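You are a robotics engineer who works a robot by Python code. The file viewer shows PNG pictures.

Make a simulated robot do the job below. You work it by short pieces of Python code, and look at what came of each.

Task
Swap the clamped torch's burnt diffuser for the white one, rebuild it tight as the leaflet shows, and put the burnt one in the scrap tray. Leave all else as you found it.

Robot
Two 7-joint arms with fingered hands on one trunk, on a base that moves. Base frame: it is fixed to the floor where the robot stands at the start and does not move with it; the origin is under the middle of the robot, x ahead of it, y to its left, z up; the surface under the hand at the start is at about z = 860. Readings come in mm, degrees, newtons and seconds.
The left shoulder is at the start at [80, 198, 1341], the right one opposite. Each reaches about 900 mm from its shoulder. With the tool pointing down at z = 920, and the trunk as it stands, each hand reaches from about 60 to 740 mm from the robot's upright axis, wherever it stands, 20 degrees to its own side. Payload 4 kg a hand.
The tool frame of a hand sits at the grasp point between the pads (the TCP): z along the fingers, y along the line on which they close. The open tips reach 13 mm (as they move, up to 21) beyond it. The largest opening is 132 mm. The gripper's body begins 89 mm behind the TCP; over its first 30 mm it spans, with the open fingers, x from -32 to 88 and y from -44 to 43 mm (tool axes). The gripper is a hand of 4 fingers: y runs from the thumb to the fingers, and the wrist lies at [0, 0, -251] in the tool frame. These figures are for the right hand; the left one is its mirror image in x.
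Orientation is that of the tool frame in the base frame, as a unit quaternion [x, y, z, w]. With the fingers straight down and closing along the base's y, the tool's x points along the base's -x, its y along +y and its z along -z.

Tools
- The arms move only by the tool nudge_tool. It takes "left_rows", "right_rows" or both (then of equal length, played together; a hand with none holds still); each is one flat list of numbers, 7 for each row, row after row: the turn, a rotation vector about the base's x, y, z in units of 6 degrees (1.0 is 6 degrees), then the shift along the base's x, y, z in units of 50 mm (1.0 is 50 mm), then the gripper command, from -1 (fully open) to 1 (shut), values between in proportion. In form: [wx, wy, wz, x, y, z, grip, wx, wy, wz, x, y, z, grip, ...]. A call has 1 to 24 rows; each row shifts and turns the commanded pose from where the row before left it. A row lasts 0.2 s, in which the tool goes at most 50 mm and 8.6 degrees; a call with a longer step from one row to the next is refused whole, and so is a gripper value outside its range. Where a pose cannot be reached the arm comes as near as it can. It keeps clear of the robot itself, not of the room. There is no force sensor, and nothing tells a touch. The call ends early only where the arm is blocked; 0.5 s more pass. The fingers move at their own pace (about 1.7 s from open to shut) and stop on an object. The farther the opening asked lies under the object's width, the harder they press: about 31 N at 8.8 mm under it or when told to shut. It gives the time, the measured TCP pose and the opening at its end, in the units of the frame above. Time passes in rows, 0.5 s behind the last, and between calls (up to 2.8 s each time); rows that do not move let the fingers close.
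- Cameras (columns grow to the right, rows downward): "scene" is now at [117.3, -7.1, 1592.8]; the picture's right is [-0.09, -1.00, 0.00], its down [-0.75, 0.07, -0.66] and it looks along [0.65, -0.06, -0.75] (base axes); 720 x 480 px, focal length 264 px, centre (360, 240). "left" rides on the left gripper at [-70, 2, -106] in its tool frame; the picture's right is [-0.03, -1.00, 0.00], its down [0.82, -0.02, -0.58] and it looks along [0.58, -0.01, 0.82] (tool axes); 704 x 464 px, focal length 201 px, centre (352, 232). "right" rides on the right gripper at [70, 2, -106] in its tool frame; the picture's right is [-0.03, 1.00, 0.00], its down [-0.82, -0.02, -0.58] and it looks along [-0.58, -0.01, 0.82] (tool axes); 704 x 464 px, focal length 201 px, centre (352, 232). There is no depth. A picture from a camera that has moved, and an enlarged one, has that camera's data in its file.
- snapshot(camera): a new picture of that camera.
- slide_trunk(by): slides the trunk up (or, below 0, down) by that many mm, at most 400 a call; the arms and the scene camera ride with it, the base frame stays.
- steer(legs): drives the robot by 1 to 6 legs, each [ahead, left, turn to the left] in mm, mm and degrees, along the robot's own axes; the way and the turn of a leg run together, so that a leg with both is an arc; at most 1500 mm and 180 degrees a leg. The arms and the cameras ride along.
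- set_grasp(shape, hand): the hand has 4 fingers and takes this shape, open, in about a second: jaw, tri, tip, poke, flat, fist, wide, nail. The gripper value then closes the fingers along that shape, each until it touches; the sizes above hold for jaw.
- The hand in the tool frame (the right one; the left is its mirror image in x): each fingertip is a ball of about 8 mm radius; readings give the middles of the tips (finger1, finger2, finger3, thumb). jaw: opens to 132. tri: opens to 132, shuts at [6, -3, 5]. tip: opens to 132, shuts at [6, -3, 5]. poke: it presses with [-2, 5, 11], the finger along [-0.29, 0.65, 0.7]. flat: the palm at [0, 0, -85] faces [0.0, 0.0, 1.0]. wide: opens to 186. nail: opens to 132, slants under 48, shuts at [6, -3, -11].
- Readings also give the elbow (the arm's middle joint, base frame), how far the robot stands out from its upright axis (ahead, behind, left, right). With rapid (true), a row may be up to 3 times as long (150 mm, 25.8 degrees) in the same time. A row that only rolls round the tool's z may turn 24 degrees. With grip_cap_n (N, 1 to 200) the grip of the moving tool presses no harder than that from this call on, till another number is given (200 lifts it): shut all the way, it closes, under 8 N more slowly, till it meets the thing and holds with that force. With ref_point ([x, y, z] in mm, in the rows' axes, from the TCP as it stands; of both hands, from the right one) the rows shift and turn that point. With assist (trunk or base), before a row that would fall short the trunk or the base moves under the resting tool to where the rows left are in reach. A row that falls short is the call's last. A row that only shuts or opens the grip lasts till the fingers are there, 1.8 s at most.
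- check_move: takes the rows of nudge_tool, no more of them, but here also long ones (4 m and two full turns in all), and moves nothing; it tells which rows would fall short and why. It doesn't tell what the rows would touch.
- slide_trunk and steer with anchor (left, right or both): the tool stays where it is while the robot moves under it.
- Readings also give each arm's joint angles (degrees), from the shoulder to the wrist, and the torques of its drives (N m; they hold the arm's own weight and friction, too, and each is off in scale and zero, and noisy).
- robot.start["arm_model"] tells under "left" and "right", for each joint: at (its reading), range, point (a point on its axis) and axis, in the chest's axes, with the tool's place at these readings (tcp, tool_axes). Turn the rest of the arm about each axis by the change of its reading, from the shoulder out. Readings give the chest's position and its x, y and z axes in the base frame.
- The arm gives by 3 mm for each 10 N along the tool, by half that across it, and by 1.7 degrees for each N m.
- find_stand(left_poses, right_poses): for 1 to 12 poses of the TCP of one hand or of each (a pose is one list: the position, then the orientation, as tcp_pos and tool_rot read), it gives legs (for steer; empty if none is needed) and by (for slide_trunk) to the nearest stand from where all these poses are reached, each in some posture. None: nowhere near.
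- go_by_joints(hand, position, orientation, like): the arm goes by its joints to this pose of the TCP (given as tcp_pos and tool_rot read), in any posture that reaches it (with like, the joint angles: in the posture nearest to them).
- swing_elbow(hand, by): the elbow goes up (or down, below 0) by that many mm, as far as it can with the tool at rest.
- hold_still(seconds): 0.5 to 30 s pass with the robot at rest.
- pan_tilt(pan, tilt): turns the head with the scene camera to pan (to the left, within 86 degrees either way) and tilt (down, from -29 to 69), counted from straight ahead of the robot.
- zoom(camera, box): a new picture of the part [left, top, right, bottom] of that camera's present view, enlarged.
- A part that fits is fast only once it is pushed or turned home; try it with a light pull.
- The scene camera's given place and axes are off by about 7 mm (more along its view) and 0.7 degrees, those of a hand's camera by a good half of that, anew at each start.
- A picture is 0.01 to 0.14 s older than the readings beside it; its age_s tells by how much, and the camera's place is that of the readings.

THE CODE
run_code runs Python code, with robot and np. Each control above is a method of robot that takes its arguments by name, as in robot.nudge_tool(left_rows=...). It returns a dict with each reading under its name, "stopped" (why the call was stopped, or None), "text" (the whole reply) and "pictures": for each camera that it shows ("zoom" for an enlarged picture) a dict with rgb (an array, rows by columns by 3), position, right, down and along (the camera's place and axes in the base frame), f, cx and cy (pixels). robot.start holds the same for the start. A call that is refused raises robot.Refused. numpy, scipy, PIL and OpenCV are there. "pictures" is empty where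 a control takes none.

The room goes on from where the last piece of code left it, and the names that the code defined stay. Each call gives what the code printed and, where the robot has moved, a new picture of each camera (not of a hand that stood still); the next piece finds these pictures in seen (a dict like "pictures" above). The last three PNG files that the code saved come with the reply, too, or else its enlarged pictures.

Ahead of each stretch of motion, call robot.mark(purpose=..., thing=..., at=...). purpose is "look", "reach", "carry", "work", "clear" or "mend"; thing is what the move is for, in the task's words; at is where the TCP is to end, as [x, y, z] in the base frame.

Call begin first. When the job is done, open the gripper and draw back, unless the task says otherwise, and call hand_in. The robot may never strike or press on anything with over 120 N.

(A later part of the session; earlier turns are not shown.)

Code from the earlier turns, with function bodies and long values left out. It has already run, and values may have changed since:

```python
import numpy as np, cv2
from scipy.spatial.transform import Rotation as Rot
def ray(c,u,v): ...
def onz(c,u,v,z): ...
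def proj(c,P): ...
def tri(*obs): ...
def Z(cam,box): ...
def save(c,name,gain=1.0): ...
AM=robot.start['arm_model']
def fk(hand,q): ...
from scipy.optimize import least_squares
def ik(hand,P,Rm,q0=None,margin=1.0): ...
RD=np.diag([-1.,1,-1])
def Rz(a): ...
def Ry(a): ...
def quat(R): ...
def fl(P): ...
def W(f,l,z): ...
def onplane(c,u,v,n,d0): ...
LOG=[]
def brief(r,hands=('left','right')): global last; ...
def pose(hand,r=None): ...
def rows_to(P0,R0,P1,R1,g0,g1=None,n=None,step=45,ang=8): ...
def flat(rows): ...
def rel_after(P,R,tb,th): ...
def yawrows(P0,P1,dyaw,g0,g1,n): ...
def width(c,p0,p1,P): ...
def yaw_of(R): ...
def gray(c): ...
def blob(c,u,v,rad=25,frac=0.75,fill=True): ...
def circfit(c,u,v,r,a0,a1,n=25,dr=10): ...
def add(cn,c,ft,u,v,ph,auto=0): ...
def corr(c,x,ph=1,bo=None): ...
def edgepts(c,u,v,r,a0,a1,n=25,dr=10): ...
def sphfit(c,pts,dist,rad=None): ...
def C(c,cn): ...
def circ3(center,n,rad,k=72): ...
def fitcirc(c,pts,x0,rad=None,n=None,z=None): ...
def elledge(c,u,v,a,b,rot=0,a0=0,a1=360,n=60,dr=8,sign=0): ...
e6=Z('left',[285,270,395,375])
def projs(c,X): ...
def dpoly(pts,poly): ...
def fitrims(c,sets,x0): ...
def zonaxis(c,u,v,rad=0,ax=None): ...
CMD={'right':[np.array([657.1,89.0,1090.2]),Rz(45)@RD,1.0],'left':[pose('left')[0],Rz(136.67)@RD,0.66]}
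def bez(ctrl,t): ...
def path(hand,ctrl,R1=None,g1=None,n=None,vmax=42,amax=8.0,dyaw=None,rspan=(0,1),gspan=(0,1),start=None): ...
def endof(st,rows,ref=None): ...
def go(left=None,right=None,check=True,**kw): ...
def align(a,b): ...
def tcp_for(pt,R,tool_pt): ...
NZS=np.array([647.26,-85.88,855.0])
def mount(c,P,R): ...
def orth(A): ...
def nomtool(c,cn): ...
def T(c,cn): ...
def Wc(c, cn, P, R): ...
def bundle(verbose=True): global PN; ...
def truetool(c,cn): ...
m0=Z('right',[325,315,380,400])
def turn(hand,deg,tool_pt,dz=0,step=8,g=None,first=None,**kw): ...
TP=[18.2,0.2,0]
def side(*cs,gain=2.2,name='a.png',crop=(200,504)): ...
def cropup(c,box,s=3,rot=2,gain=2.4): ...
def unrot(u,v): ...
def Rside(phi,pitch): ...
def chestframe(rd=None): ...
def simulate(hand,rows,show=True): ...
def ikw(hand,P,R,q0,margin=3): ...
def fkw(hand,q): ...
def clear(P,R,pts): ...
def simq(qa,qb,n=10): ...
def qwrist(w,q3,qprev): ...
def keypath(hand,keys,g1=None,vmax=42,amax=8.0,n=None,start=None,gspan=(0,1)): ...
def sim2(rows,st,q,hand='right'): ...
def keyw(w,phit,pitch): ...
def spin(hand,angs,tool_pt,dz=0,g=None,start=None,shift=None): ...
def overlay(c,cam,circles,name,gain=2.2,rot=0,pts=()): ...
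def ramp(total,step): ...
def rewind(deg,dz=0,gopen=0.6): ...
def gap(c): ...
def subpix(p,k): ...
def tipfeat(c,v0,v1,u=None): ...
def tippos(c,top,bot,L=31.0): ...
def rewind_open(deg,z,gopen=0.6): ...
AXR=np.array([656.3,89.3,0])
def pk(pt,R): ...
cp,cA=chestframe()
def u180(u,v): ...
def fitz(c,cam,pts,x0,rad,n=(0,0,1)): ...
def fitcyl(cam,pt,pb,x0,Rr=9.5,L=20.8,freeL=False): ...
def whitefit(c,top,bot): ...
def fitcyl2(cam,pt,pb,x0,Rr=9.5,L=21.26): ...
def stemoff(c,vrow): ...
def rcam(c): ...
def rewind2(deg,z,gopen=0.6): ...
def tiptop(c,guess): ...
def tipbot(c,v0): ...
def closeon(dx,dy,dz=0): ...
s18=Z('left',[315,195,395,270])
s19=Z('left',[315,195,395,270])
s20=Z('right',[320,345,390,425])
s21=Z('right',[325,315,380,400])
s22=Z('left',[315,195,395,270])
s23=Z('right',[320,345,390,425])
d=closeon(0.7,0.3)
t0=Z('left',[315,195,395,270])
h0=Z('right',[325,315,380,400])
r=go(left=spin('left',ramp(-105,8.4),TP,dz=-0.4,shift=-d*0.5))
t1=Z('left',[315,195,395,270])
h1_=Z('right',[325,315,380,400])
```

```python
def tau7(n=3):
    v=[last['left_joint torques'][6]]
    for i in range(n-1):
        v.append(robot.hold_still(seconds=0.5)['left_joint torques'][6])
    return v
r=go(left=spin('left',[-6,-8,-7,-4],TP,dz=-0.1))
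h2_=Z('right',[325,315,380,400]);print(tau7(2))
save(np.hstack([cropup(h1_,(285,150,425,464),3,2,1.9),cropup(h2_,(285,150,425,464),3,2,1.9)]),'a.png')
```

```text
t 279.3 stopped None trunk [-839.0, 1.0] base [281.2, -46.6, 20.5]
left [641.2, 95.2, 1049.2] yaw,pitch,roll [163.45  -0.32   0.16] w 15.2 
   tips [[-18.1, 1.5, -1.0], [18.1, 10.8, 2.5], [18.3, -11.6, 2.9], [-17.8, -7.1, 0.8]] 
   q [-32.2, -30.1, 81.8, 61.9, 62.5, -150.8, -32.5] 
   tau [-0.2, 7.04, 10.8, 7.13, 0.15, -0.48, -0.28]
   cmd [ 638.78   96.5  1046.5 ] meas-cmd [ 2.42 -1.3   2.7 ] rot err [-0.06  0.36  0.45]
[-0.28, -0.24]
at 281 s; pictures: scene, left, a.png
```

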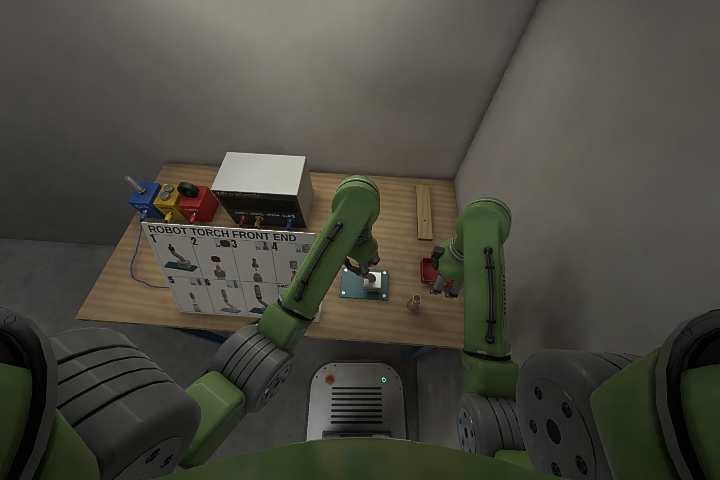

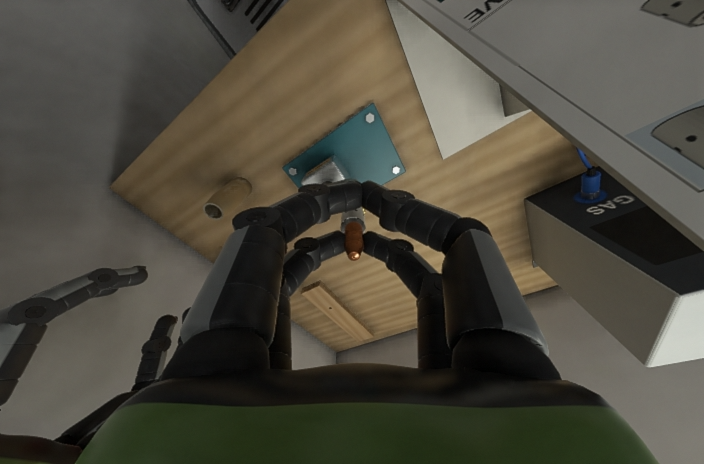

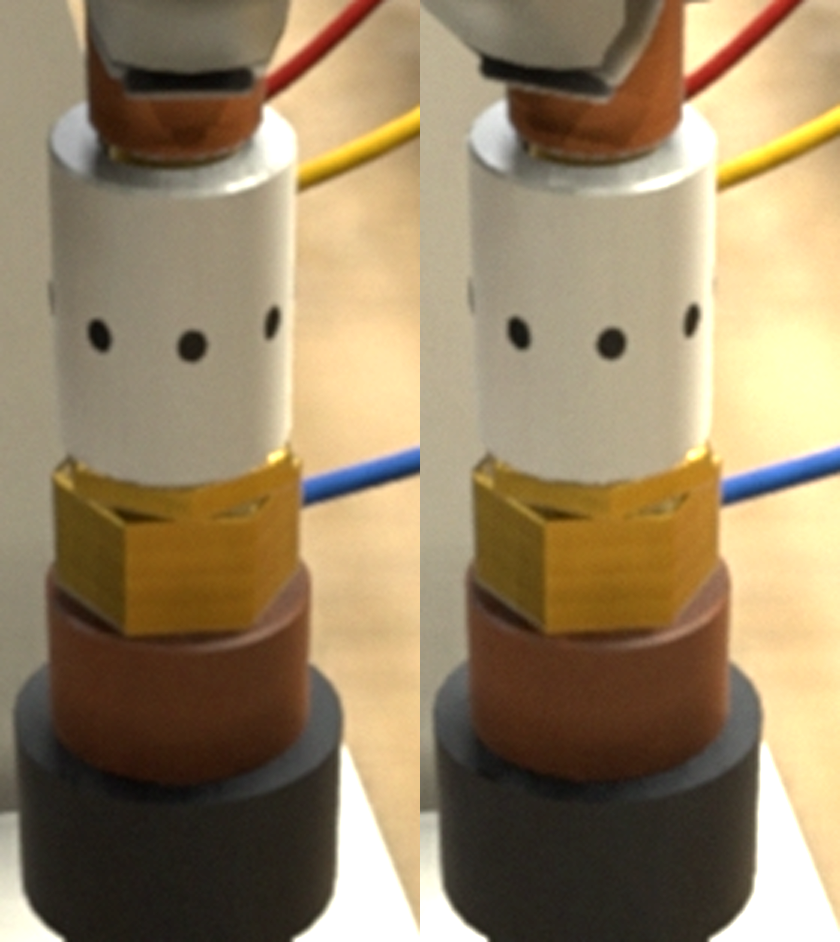

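```python
r=go(left=spin('left',[-6,-8,-7,-4],TP,dz=0))
h3_=Z('right',[325,315,380,400]);print(tau7(3));t2=Z('left',[315,195,395,270])
save(np.hstack([cropup(h2_,(285,150,425,464),3,2,1.9),cropup(h3_,(285,150,425,464),3,2,1.9)]),'a.png')
save(np.hstack([t1['rgb'][:,200:500],t2['rgb'][:,200:500]]),'b.png',2.0)
```

```text
t 284.7 stopped None trunk [-839.0, 1.0] base [281.1, -46.6, 20.5]
left [643.7, 102.3, 1048.7] yaw,pitch,roll [138.31  -0.3   -0.13] w 15.2 
   tips [[-18.1, 1.5, -1.0], [18.6, 11.7, 2.8], [18.3, -11.6, 2.9], [-17.8, -7.1, 0.8]] 
   q [-31.1, -29.9, 81.9, 61.5, 61.5, -149.9, -59.5] 
   tau [1.67, 6.87, 10.28, 6.26, -0.45, -1.02, -0.35]
   cmd [ 642.73  103.31 1046.5 ] meas-cmd [ 0.97 -1.01  2.2 ] rot err [0.3  0.13 0.31]
[-0.35, -0.34, -0.33]
at 288 s; pictures: scene, left, a.png, b.png
```

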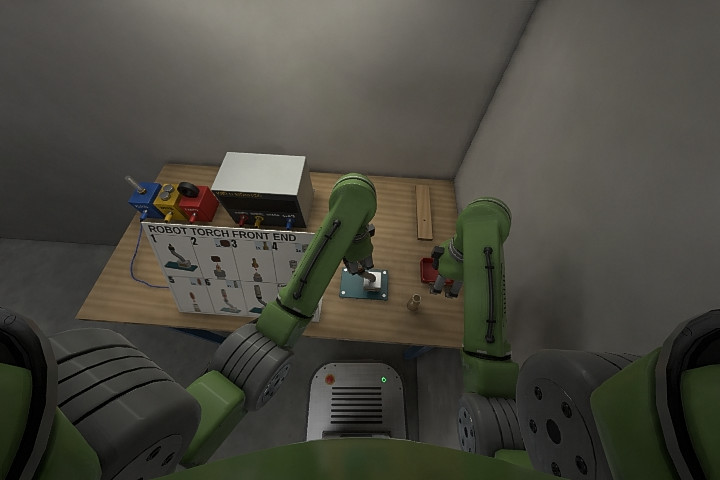

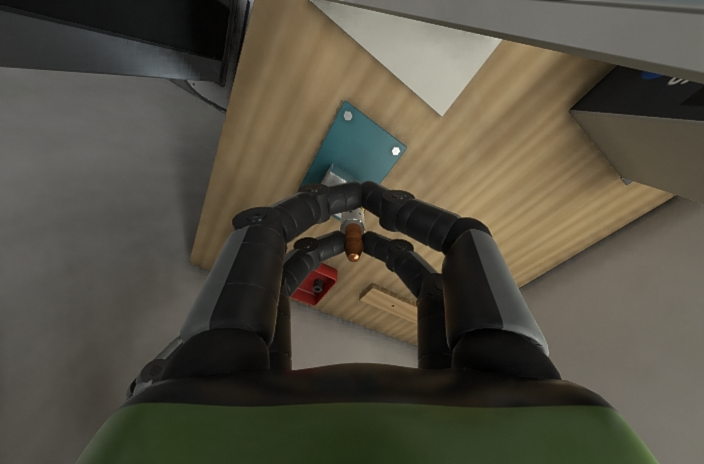

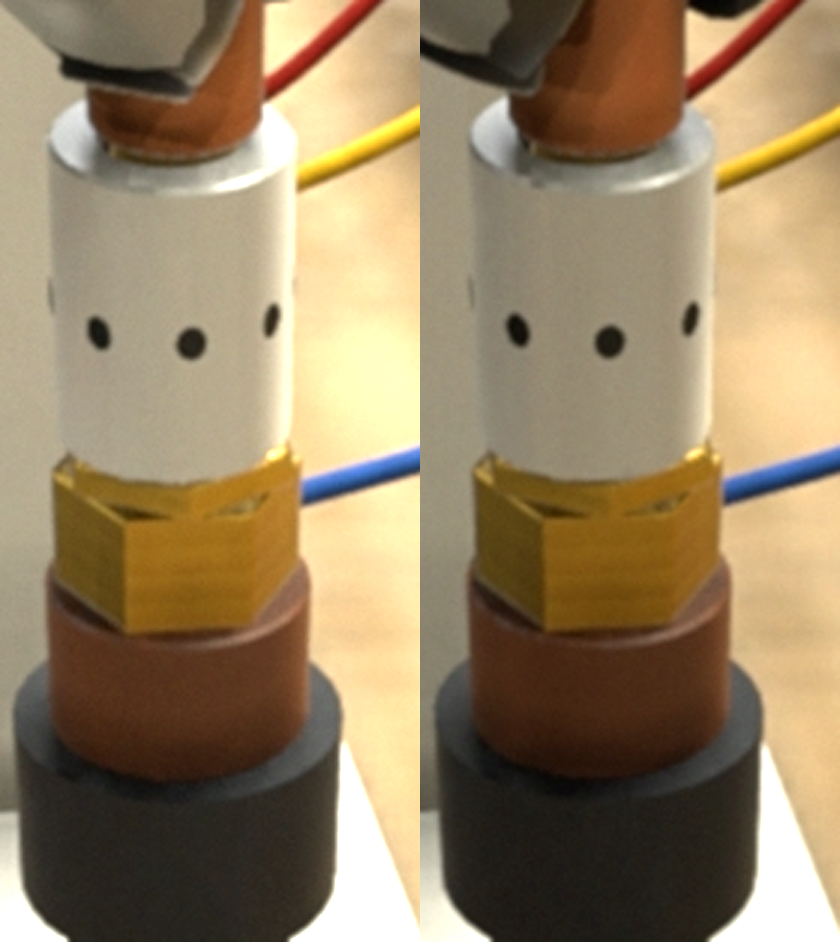

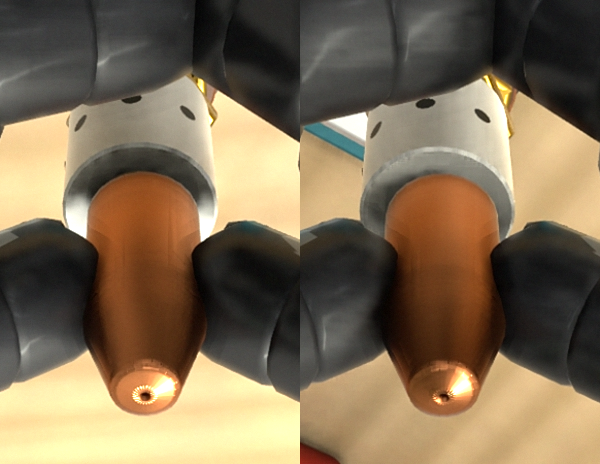

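```python
r=go(left=spin('left',[-6,-8,-8,-5,-3],TP,dz=0.3))
h4_=Z('right',[325,315,380,400]);print(tau7(2));t3=Z('left',[315,195,395,270])
save(np.hstack([cropup(h3_,(285,150,425,464),3,2,1.9),cropup(h4_,(285,150,425,464),3,2,1.9),cropup(m0,(285,150,425,464),3,2,1.9)]),'a.png')
# external wrench at the tip's axis, from the joint torques less the idle ones
def jac(hand,q,pt):
    m=AM[hand];R=np.eye(3);t=np.zeros(3);cols=[]
    for i in range(7):
        p=np.array(m['point'][i]);a=np.array(m['axis'][i]);a=a/np.linalg.norm(a)
        pw=cA@(R@p+t)+cp;aw=cA@R@a;cols.append(np.r_[np.cross(aw,(pt-pw)/1000),aw])
        Ri=Rot.from_rotvec(a*np.radians(q[i]-m['at'][i])).as_matrix();t=R@(p-Ri@p)+t;R=R@Ri
    return np.array(cols).T
cp,cA=chestframe()
for l in LOG[-9:]:
    if 'left_joint torques' not in l: continue
    q=l['left_joint angles'];J=jac('left',q,np.array([656.4,89,1045.]));tau=np.array(l['left_joint torques'])-[0.8,0,0,0,-0.14,-0.17,-0.09]
    idx=[0,4,5,6];A=J.T[idx][:,[0,1,5]];wts=np.array([0.2,0.7,0.7,1.5])
    s=np.linalg.lstsq(A*wts[:,None],tau[idx]*wts,rcond=None)[0];print(l['time_s'],round(q[6]),'Fx,Fy,Mz',s)
```

```text
t 291.4 stopped None trunk [-839.0, 1.0] base [281.2, -46.7, 20.5]
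left [653.8, 102.5, 1048.6] yaw,pitch,roll [108.39   0.2    0.28] w 15.1 
   tips [[-18.1, 1.5, -1.0], [17.9, 10.1, 2.8], [18.1, -10.0, 1.5], [-17.8, -7.1, 0.8]] 
   q [-30.3, -27.5, 80.5, 60.5, 62.0, -149.8, -90.2] 
   tau [3.94, 7.18, 11.74, 6.9, -2.01, -2.48, -0.24]
   cmd [ 650.69  108.35 1046.8 ] meas-cmd [ 3.11 -5.85  1.8 ] rot err [-0.28  0.2   0.39]
[-0.24, -0.24]
249.3 160 Fx,Fy,Mz [2.21 0.05 0.01]
255.7 -153 Fx,Fy,Mz [ 5.56  4.01 -0.04]
263.5 93 Fx,Fy,Mz [1.57 0.   0.01]
264.0 92 Fx,Fy,Mz [-0.21 -0.01 -0.03]
269.8 92 Fx,Fy,Mz [0.49 0.02 0.  ]
274.7 -7 Fx,Fy,Mz [-4.02 -2.18 -0.11]
279.3 -32 Fx,Fy,Mz [-4.38 -0.25 -0.18]
284.7 -60 Fx,Fy,Mz [-2.79  2.52 -0.27]
291.4 -90 Fx,Fy,Mz [-4.32  9.2  -0.17]
at 294 s; pictures: scene, left, a.png
```

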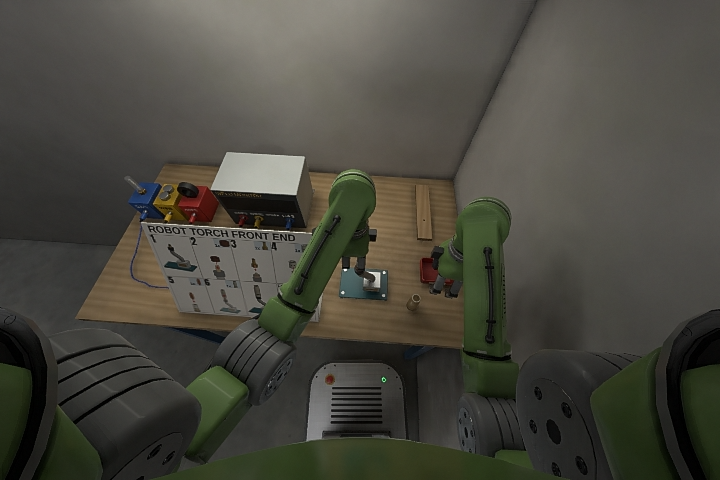

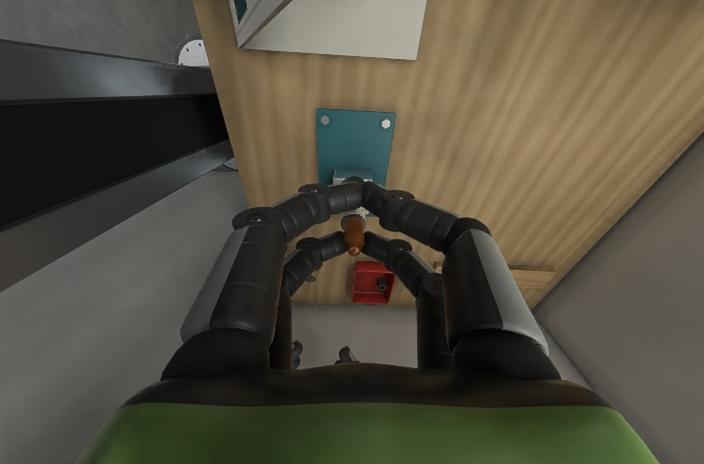

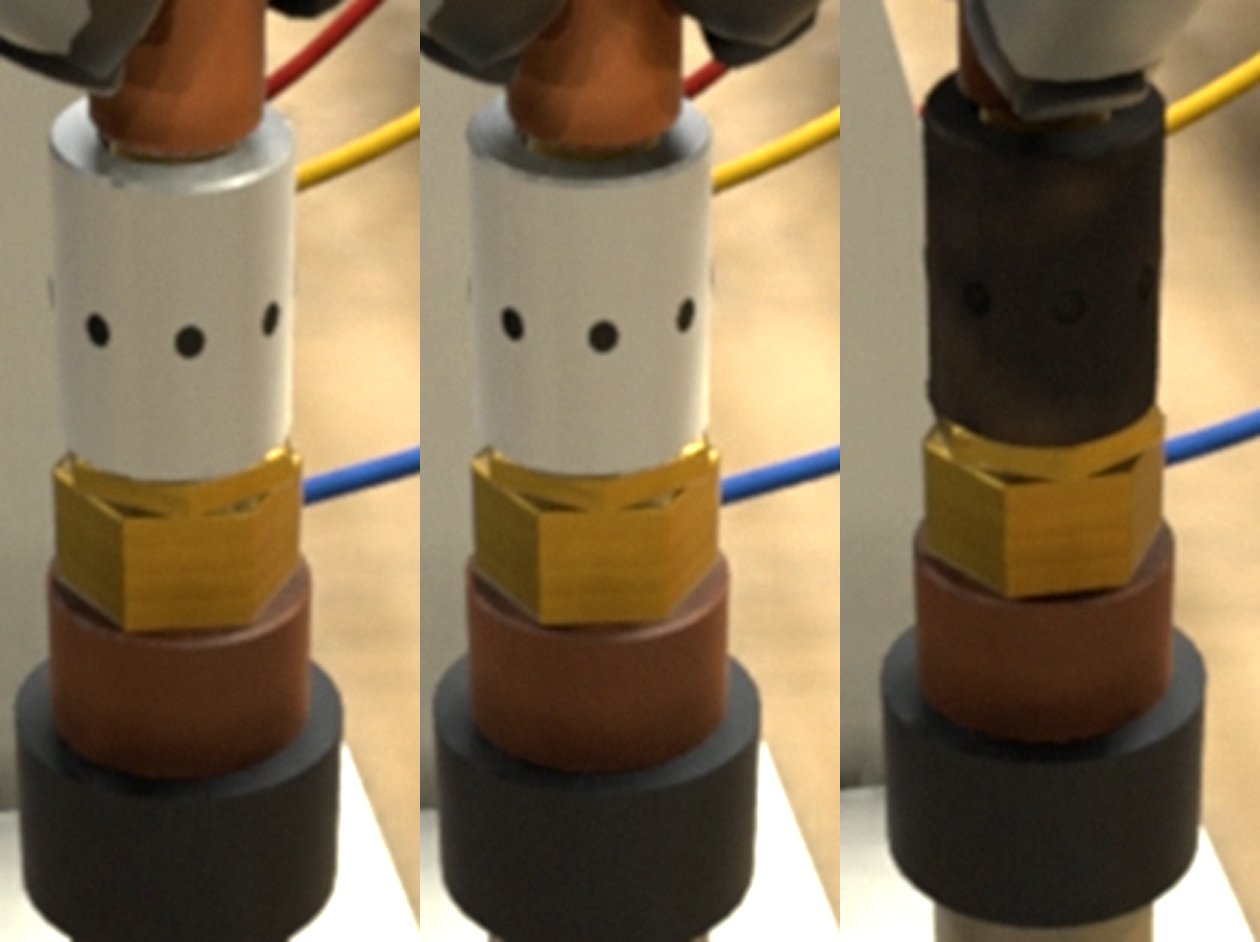

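```python
robot.mark(purpose='clear',thing='contact tip of the torch',at=[float(x) for x in W(585,70,1060)])
r=go(left=[[0]*6+[0.75],[0]*6+[0.52]])
P0=CMD['left'][0]
lr=[[0,0,0,0,0,8/50,0.52],[0,0,0,0,0,14/50,0.52]]
lr+=path('left',[P0+[-12,0,34],W(590,-60,1078),W(585,70,1058)],dyaw=27,g1=0.1,n=9,start=endof(CMD['left'],lr),gspan=(0.3,1))
RN=Rz(50)@RD;NP=np.array([18,0,4.5])
PN0=tcp_for(np.r_[NZS[:2],953],RN,NP)
rr=path('right',[PN0+[8,-12,70],PN0],R1=RN,g1=0.22,n=11)
robot.mark(purpose='reach',thing='nozzle of the torch',at=[float(x) for x in PN0-[0,0,68]])
r=go(left=lr,right=rr)
u1=Z('right',[295,130,405,230]);u2=Z('left',[285,270,395,375]);u3=Z('scene',[335,235,395,285])
save(np.rot90(u1['rgb'],2),'a.png',2.0);save(np.hstack([np.rot90(u2['rgb'],2)[:,200:500],np.rot90(e6['rgb'],2)[:,200:500]]),'b.png',1.8);save(u3,'c.png',1.8)
```

```text
t 296.2 stopped None trunk [-839.0, 1.0] base [281.1, -46.6, 20.5]
left [650.7, 106.9, 1049.0] yaw,pitch,roll [107.98  -0.16  -0.03] w 30.7 
   tips [[-18.0, 22.6, 4.8], [18.4, 23.5, 6.0], [18.3, -23.4, 6.6], [-18.2, -23.6, 5.8]] 
   q [-30.2, -27.7, 80.5, 60.9, 61.6, -150.0, -90.5] 
   tau [0.54, 7.86, 11.95, 7.13, -0.11, -0.28, -0.06]
   cmd [ 650.69  108.35 1046.8 ] meas-cmd [ 0.01 -1.45  2.2 ] rot err [ 0.16  0.03 -0.02]
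t 299.6 stopped None trunk [-839.0, 1.0] base [281.1, -46.6, 20.5]
left [545.0, 225.7, 1063.3] yaw,pitch,roll [135.08  -0.19  -0.17] w 59.0 
   tips [[-17.6, 37.7, 6.8], [18.0, 37.9, 6.1], [18.5, -38.4, 4.9], [-17.7, -37.8, 5.4]] 
   q [-8.2, -58.0, 89.8, 84.1, 66.8, -156.0, -80.4] 
   tau [0.91, 3.37, 9.89, 7.1, -0.25, -0.18, -0.11]
right [658.9, -70.9, 957.4] yaw,pitch,roll [49.9   0.21  0.1 ] w 51.2 
   tips [[17.7, 33.9, 5.0], [-18.7, 33.1, 5.4], [-17.7, -33.1, 5.2], [18.6, -33.7, 5.7]] 
   q [-8.4, -56.1, 81.0, 74.3, 42.9, -123.4, -68.0] 
   tau [0.68, 2.57, 10.43, 6.54, 0.09, -0.22, 0.09]
   cmd [ 543.44  227.59 1058.  ] meas-cmd [ 1.56 -1.89  5.3 ] rot err [0.26 0.02 0.08]
   cmd [658.83 -72.09 957.5 ] meas-cmd [ 0.07  1.19 -0.1 ] rot err [-0.1   0.21 -0.1 ]
at 300 s; pictures: scene, right, left, a.png, b.png, c.png
```

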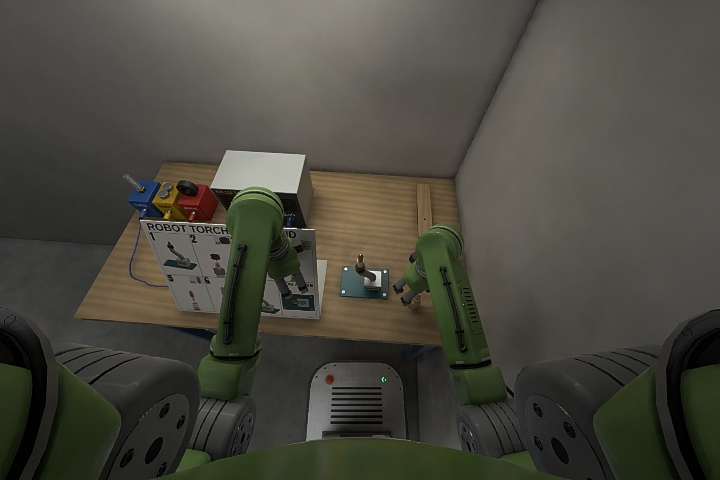

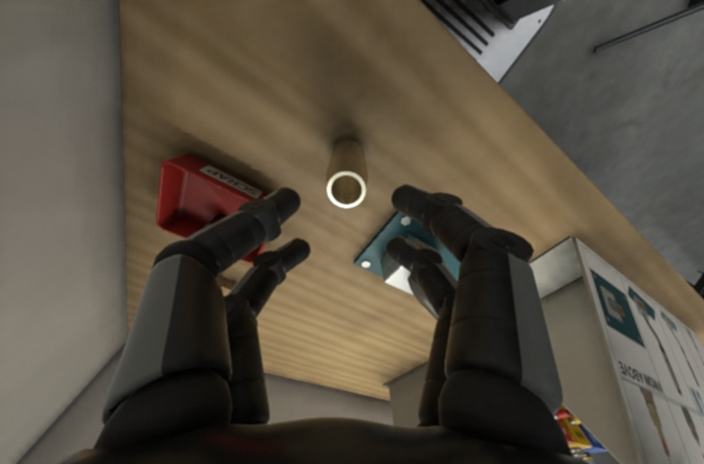

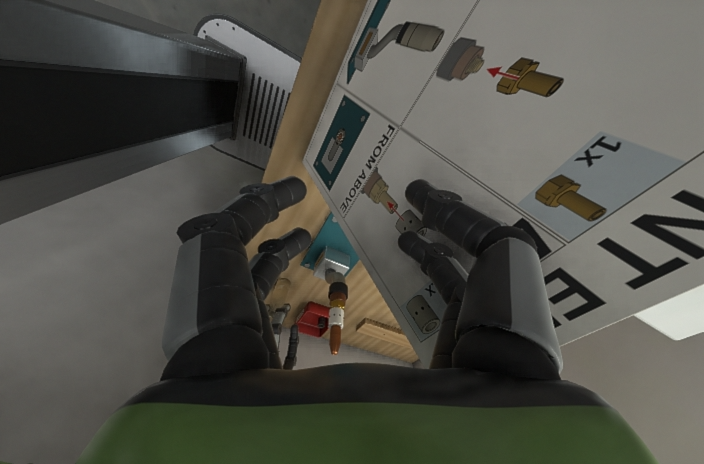

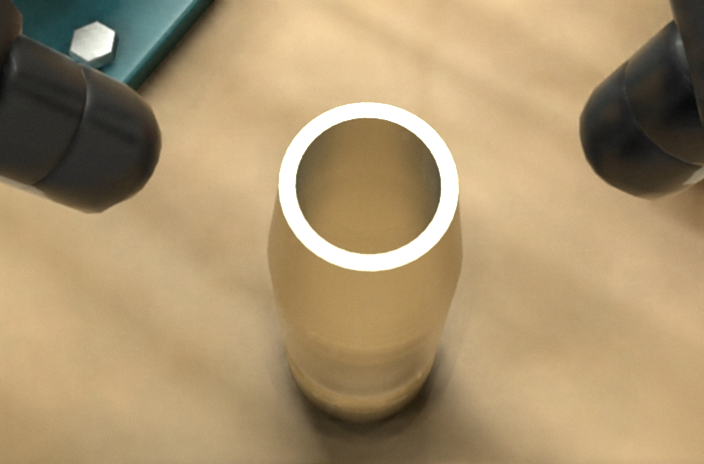

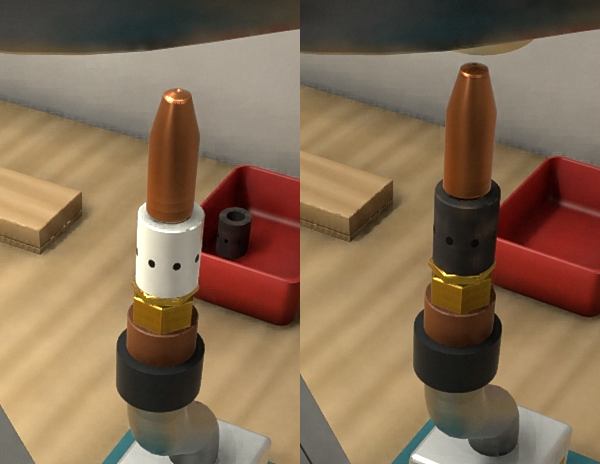

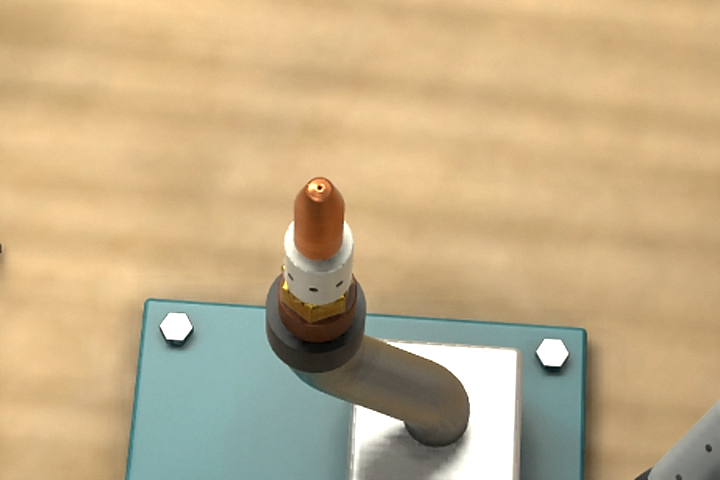

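```python
cu=C(u2,'left');ce=C(e6,'left')
def ur(u,v): return u180(u+200,v)
for nm,a,b,rad in [('tip top',(179,92),(174.5,67),0),('tip bottom',(171,222),(168,199),7),('diff bottom',(166,297),(163,274),9.5),('insul top',(162,343),(159,319),11.5),('collar bottom',(158,411),(155,392),14.6)]:
    print(nm,zonaxis(cu,*ur(*a),rad,AXR),zonaxis(ce,*ur(*b),rad,AXR))
tu=T(u1,'right')
po=elledge(u1,*u180(369,186),90,84,0,sign=-1,dr=6);pi_=elledge(u1,*u180(368,186),73,68,0,sign=1,dr=6)
def rims(cam,po,pi_,x0,n=(0,0,1),Ro=12.05,Ri=9.75):
    f=lambda q: np.r_[dpoly(po,projs(cam,circ3(q,n,Ro,120))),dpoly(pi_,projs(cam,circ3(q,n,Ri,120)))]
    s=least_squares(f,x0,loss='soft_l1');return s.x,round(np.std(s.fun),2)
top,sd=rims(tu,po,pi_,[18,0,19]);print(top,sd)
for zz in (99,100,101,102): print(zz,onz(tu,*u180(361,421),zz)-[14.5,0,0],onz(tu,*u180(368.5,186),zz-82))
```

```text
tip top (np.float64(1063.3), np.float64(-0.58)) (np.float64(1062.3), np.float64(-0.05))
tip bottom (np.float64(1032.8), np.float64(-0.37)) (np.float64(1031.8), np.float64(0.5))
diff bottom (np.float64(1011.0), np.float64(-0.34)) (np.float64(1010.4), np.float64(0.47))
insul top (np.float64(996.4), np.float64(-0.62)) (np.float64(996.3), np.float64(0.13))
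collar bottom (np.float64(972.2), np.float64(-0.43)) (np.float64(970.7), np.float64(0.38))
[17.94 -0.32 18.86] 0.58
99 [18.26 -0.41 99.  ] [19.23 -0.23 17.  ]
100 [ 18.08  -0.43 100.  ] [18.8  -0.27 18.  ]
101 [ 17.89  -0.46 101.  ] [18.37 -0.32 19.  ]
102 [ 17.71  -0.49 102.  ] [17.94 -0.36 20.  ]
at 300 s; pictures: none, as the robot has not moved
```

```python
P1=CMD['right'][0]+CMD['right'][1]@np.array([0,-0.3,66.5])
r=go(right=path('right',[P1],n=5,g1=0.35))
u4=Z('right',[270,140,430,320]);save(np.rot90(u4['rgb'],2),'a.png',2.0)
```

```text
t 301.0 stopped None trunk [-839.0, 1.0] base [281.2, -46.6, 20.5]
right [662.0, -71.0, 890.1] yaw,pitch,roll [49.8  0.   0. ] w 42.5 
   tips [[18.7, 28.9, 5.3], [-18.1, 29.3, 4.8], [-18.0, -29.0, 4.7], [17.6, -29.7, 4.6]] 
   q [-8.2, -49.3, 70.1, 70.3, 36.1, -111.0, -75.1] 
   tau [0.4, 2.29, 10.27, 6.87, 0.04, -0.16, 0.05]
   cmd [659.06 -72.28 891.  ] meas-cmd [ 2.94  1.28 -0.9 ] rot err [ 0.   0.  -0.2]
at 301 s; pictures: scene, right, a.png
```

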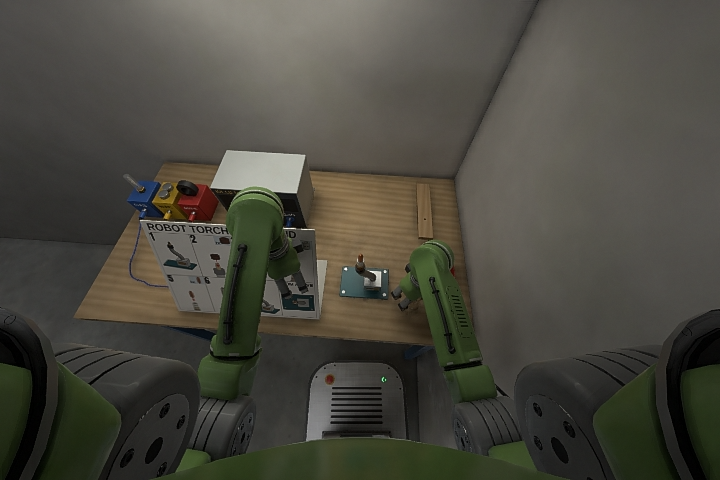

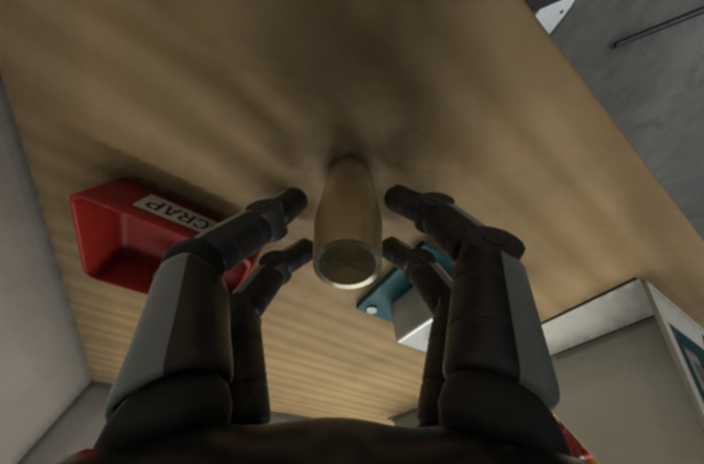

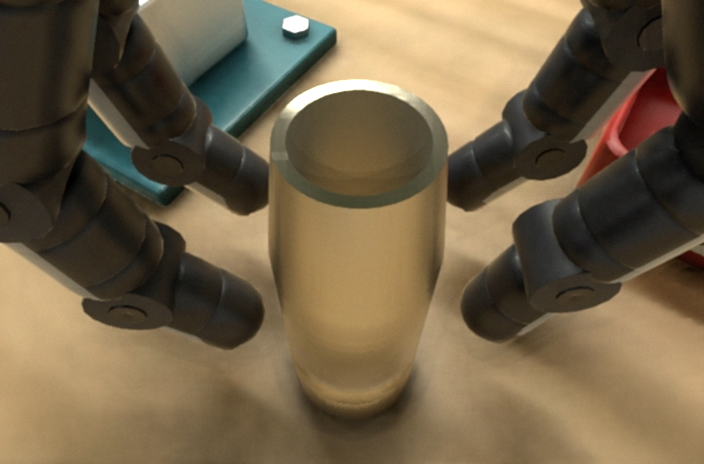

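```python
u5=Z('right',[290,222,405,298]);tu=T(u4,'right')
po=elledge(u4,*u180(359,144),88,65,0,sign=0,dr=4);pi_=elledge(u4,*u180(359,142),72,52,0,sign=0,dr=4)
print(rims(tu,po,pi_,[18,0,-48]))
for zz in (33,34,35,36): print(zz,onz(tu,*u180(352,415),zz)-[14.5,0,0],onz(tu,*u180(359,144),zz-82))
save(np.rot90(u5['rgb'],2),'a.png',2.6)
```

```text
(array([ 19.08,   1.75, -48.23]), np.float64(1.19))
33 [18.75  2.12 33.  ] [ 20.9    1.83 -49.  ]
34 [18.47  2.1  34.  ] [ 19.93   1.78 -48.  ]
35 [18.2   2.09 35.  ] [ 18.95   1.72 -47.  ]
36 [17.93  2.07 36.  ] [ 17.98   1.66 -46.  ]
at 301 s; pictures: a.png
```

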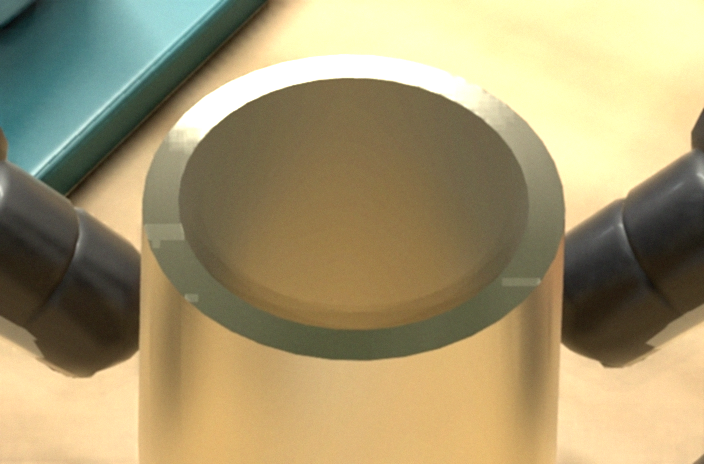

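```python
d=CMD['right'][1]@np.array([0.2,1.2,0])
r=go(right=[[0,0,0,*(d/50),0.45],[0]*6+[0.45]])
u6=Z('right',[290,222,405,298])
def rimfit(c,cen,ab,cen2,ab2,x0,rot=0,dr=7):
    po=elledge(c,*u180(*cen),*ab,rot,sign=0,dr=dr);pi_=elledge(c,*u180(*cen2),*ab2,rot,sign=0,dr=dr);return rims(T(c,'right'),po,pi_,x0)
print(rimfit(u5,(354,207),(211,152),(354,203),(175,126),[18,0,-48]))
save(np.rot90(u6['rgb'],2),'a.png',2.6)
```

```text
t 301.8 stopped None trunk [-839.0, 1.0] base [281.1, -46.6, 20.5]
right [658.4, -71.3, 890.1] yaw,pitch,roll [49.8  -0.1  -0.05] w 36.3 
   tips [[18.2, 26.2, 4.1], [-18.5, 24.8, 5.0], [-18.9, -24.9, 5.0], [17.9, -26.0, 5.8]] 
   q [-8.6, -49.8, 70.1, 70.7, 35.9, -110.7, -74.9] 
   tau [0.86, 2.66, 10.04, 6.46, 0.15, -0.25, 0.08]
   cmd [658.01 -71.67 891.  ] meas-cmd [ 0.39  0.37 -0.9 ] rot err [ 0.05 -0.1  -0.2 ]
(array([ 18.94,   1.75, -48.14]), np.float64(2.22))
at 302 s; pictures: scene, right, a.png
```

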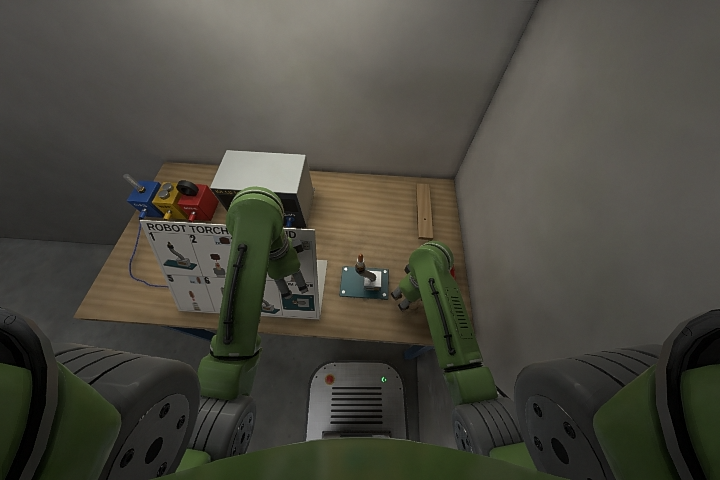

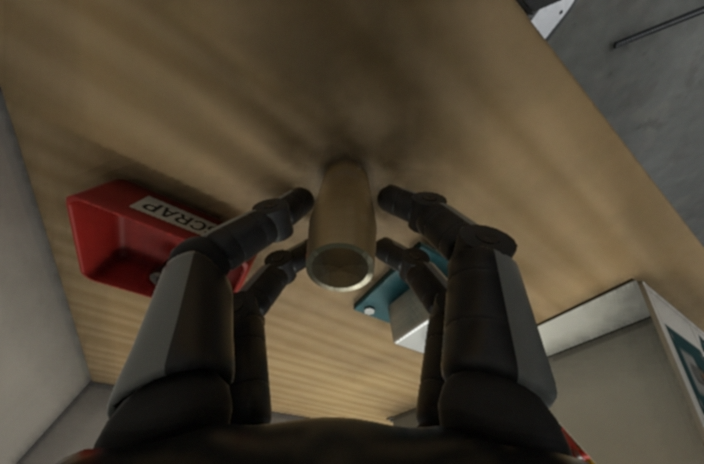

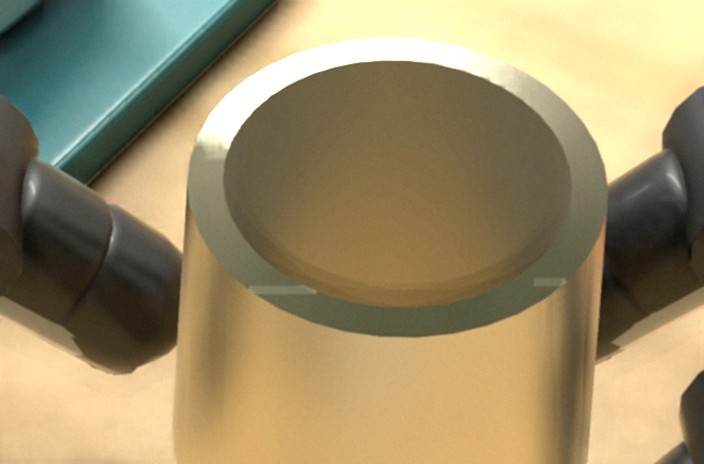

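```python
d=CMD['right'][1]@np.array([-0.3,-0.4,0])
r=go(right=[[0,0,0,*(d/50),0.52],[0]*6+[1.0],[0]*6+[1.0],[0]*6+[1.0]],grip_cap_n=22)
r2=robot.hold_still(seconds=0.6);brief(r2,['right'])
u7=Z('right',[270,140,430,320])
robot.mark(purpose='carry',thing='nozzle of the torch',at=[668,103,1020])
r=go(right=[[0,0,0,0,0,d/50,1] for d in (4,10,16)])
u8=Z('right',[270,140,430,320]);u9=Z('right',[290,222,405,298]);u10=Z('right',[310,140,390,195])
save(np.hstack([np.rot90(u7['rgb'],2),np.rot90(u8['rgb'],2)]),'a.png',2.0);save(np.rot90(u9['rgb'],2),'b.png',2.4);save(np.rot90(u10['rgb'],2),'c.png',2.4)
```

```text
t 303.4 stopped None trunk [-839.0, 1.0] base [281.2, -46.6, 20.5]
right [659.7, -70.8, 891.0] yaw,pitch,roll [49.8  -0.1  -0.05] w 24.3 
   tips [[17.7, 22.8, 5.0], [-17.4, 12.1, 4.5], [-18.0, -10.3, 4.9], [17.7, -23.5, 5.1]] 
   q [-8.5, -49.7, 70.2, 70.6, 36.0, -110.9, -74.8] 
   tau [0.54, 2.59, 10.14, 6.45, 0.13, -0.23, 0.09]
   cmd [658.51 -71.69 891.  ] meas-cmd [ 1.19  0.89 -0.  ] rot err [ 0.05 -0.1  -0.2 ]
t 304.3 stopped None trunk [-839.0, 1.0] base [281.1, -46.6, 20.5]
right [659.6, -70.8, 890.9] yaw,pitch,roll [49.8   0.05 -0.1 ] w 16.9 
   tips [[18.3, 17.5, 3.2], [-18.4, 5.6, 5.3], [-17.7, -4.0, 4.0], [18.0, -20.9, 5.1]] 
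   q [-8.6, -49.7, 70.2, 70.6, 36.0, -110.9, -74.8] 
   tau [0.77, 3.19, 9.95, 6.34, 0.02, -0.18, 0.04]
t 305.4 stopped None trunk [-839.0, 1.0] base [281.1, -46.6, 20.5]
right [656.9, -72.3, 920.4] yaw,pitch,roll [49.9  -0.15  0.06] w 15.7 
   tips [[17.6, 17.5, 5.6], [-17.5, 5.3, 5.2], [-17.7, -4.0, 4.0], [18.9, -20.2, 5.5]] 
   q [-8.4, -53.2, 74.8, 73.1, 38.8, -116.1, -72.2] 
   tau [0.72, 2.38, 11.02, 6.79, 0.19, -0.32, 0.11]
   cmd [658.51 -71.69 921.  ] meas-cmd [-1.61 -0.61 -0.6 ] rot err [ 0.15 -0.06 -0.1 ]
at 305 s; pictures: scene, right, a.png, b.png, c.png
```

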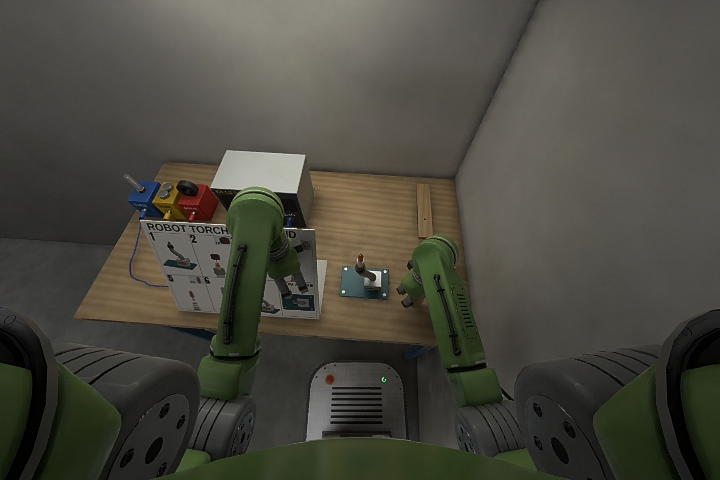

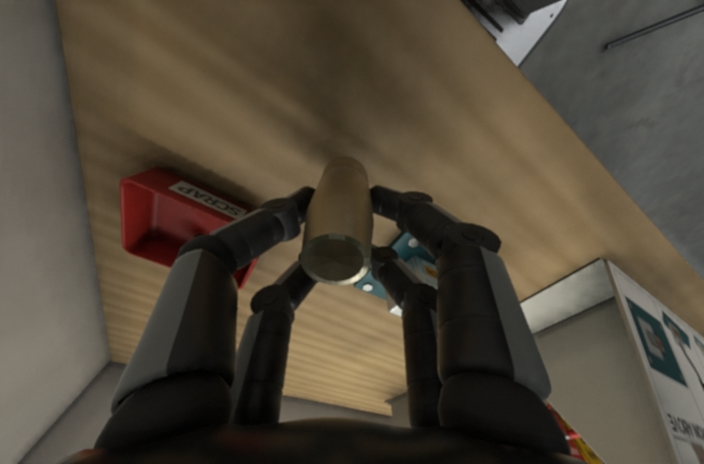

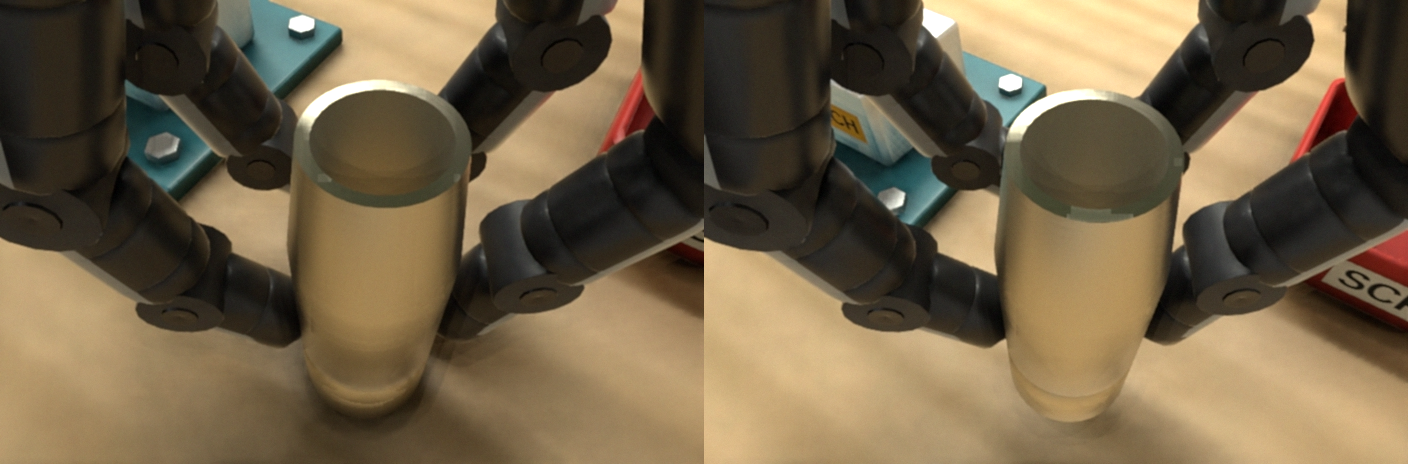

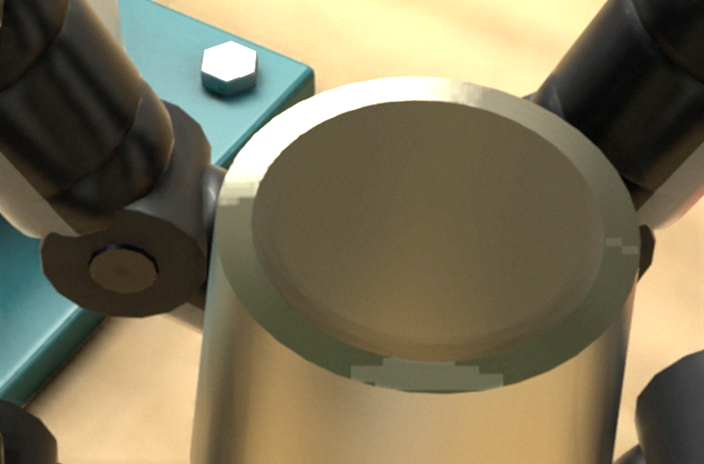

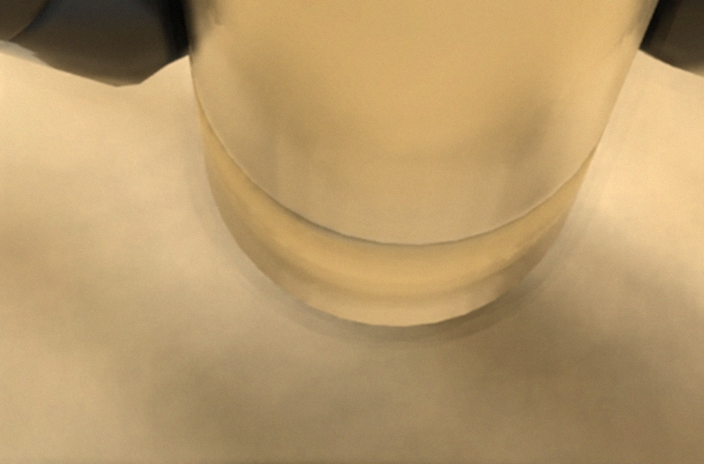

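```python
def nozfit(ctop,cen,ab,cen2,ab2,rot,cbot,bcen,bab,x0=(18,0,-47),Rb=14.5,L=82.0):
    po=elledge(ctop,*u180(*cen),*ab,rot,sign=0,dr=6);pi_=elledge(ctop,*u180(*cen2),*ab2,rot,sign=0,dr=6)
    pb=elledge(cbot,*u180(*bcen),*bab,0,a0=200,a1=340,sign=0,dr=7)
    tt,tb=T(ctop,'right'),T(cbot,'right')
    def f(q):
        n=np.array([q[3],q[4],1.]);n/=np.linalg.norm(n)
        return np.r_[dpoly(po,projs(tt,circ3(q[:3],n,12.05,120))),dpoly(pi_,projs(tt,circ3(q[:3],n,9.85,120))),dpoly(pb,projs(tb,circ3(q[:3]+n*L,n,Rb,120)))]
    s=least_squares(f,np.r_[x0,0,0],loss='soft_l1',x_scale=[1,1,1,.02,.02]);n=np.r_[s.x[3:5],1];n/=np.linalg.norm(n)
    return s.x[:3],s.x[:3]+n*L,n,round(np.median(np.abs(s.fun)),2)
nt_,nb_,nn_,sd=nozfit(u9,(428,234),(212,158),(427,231),(176,131),4,u10,(397,140),(194,186));print(nt_,nb_,np.degrees(nn_[:2]),sd)
overlay(u10,T(u10,'right'),[(nb_,nn_,14.5),(nb_-nn_*21,nn_,15)],'a.png',2.4,2)
```

```text
[ 20.73  -2.36 -47.72] [20.21 -1.57 34.28] [-0.36  0.55] 1.2
at 305 s; pictures: a.png
```

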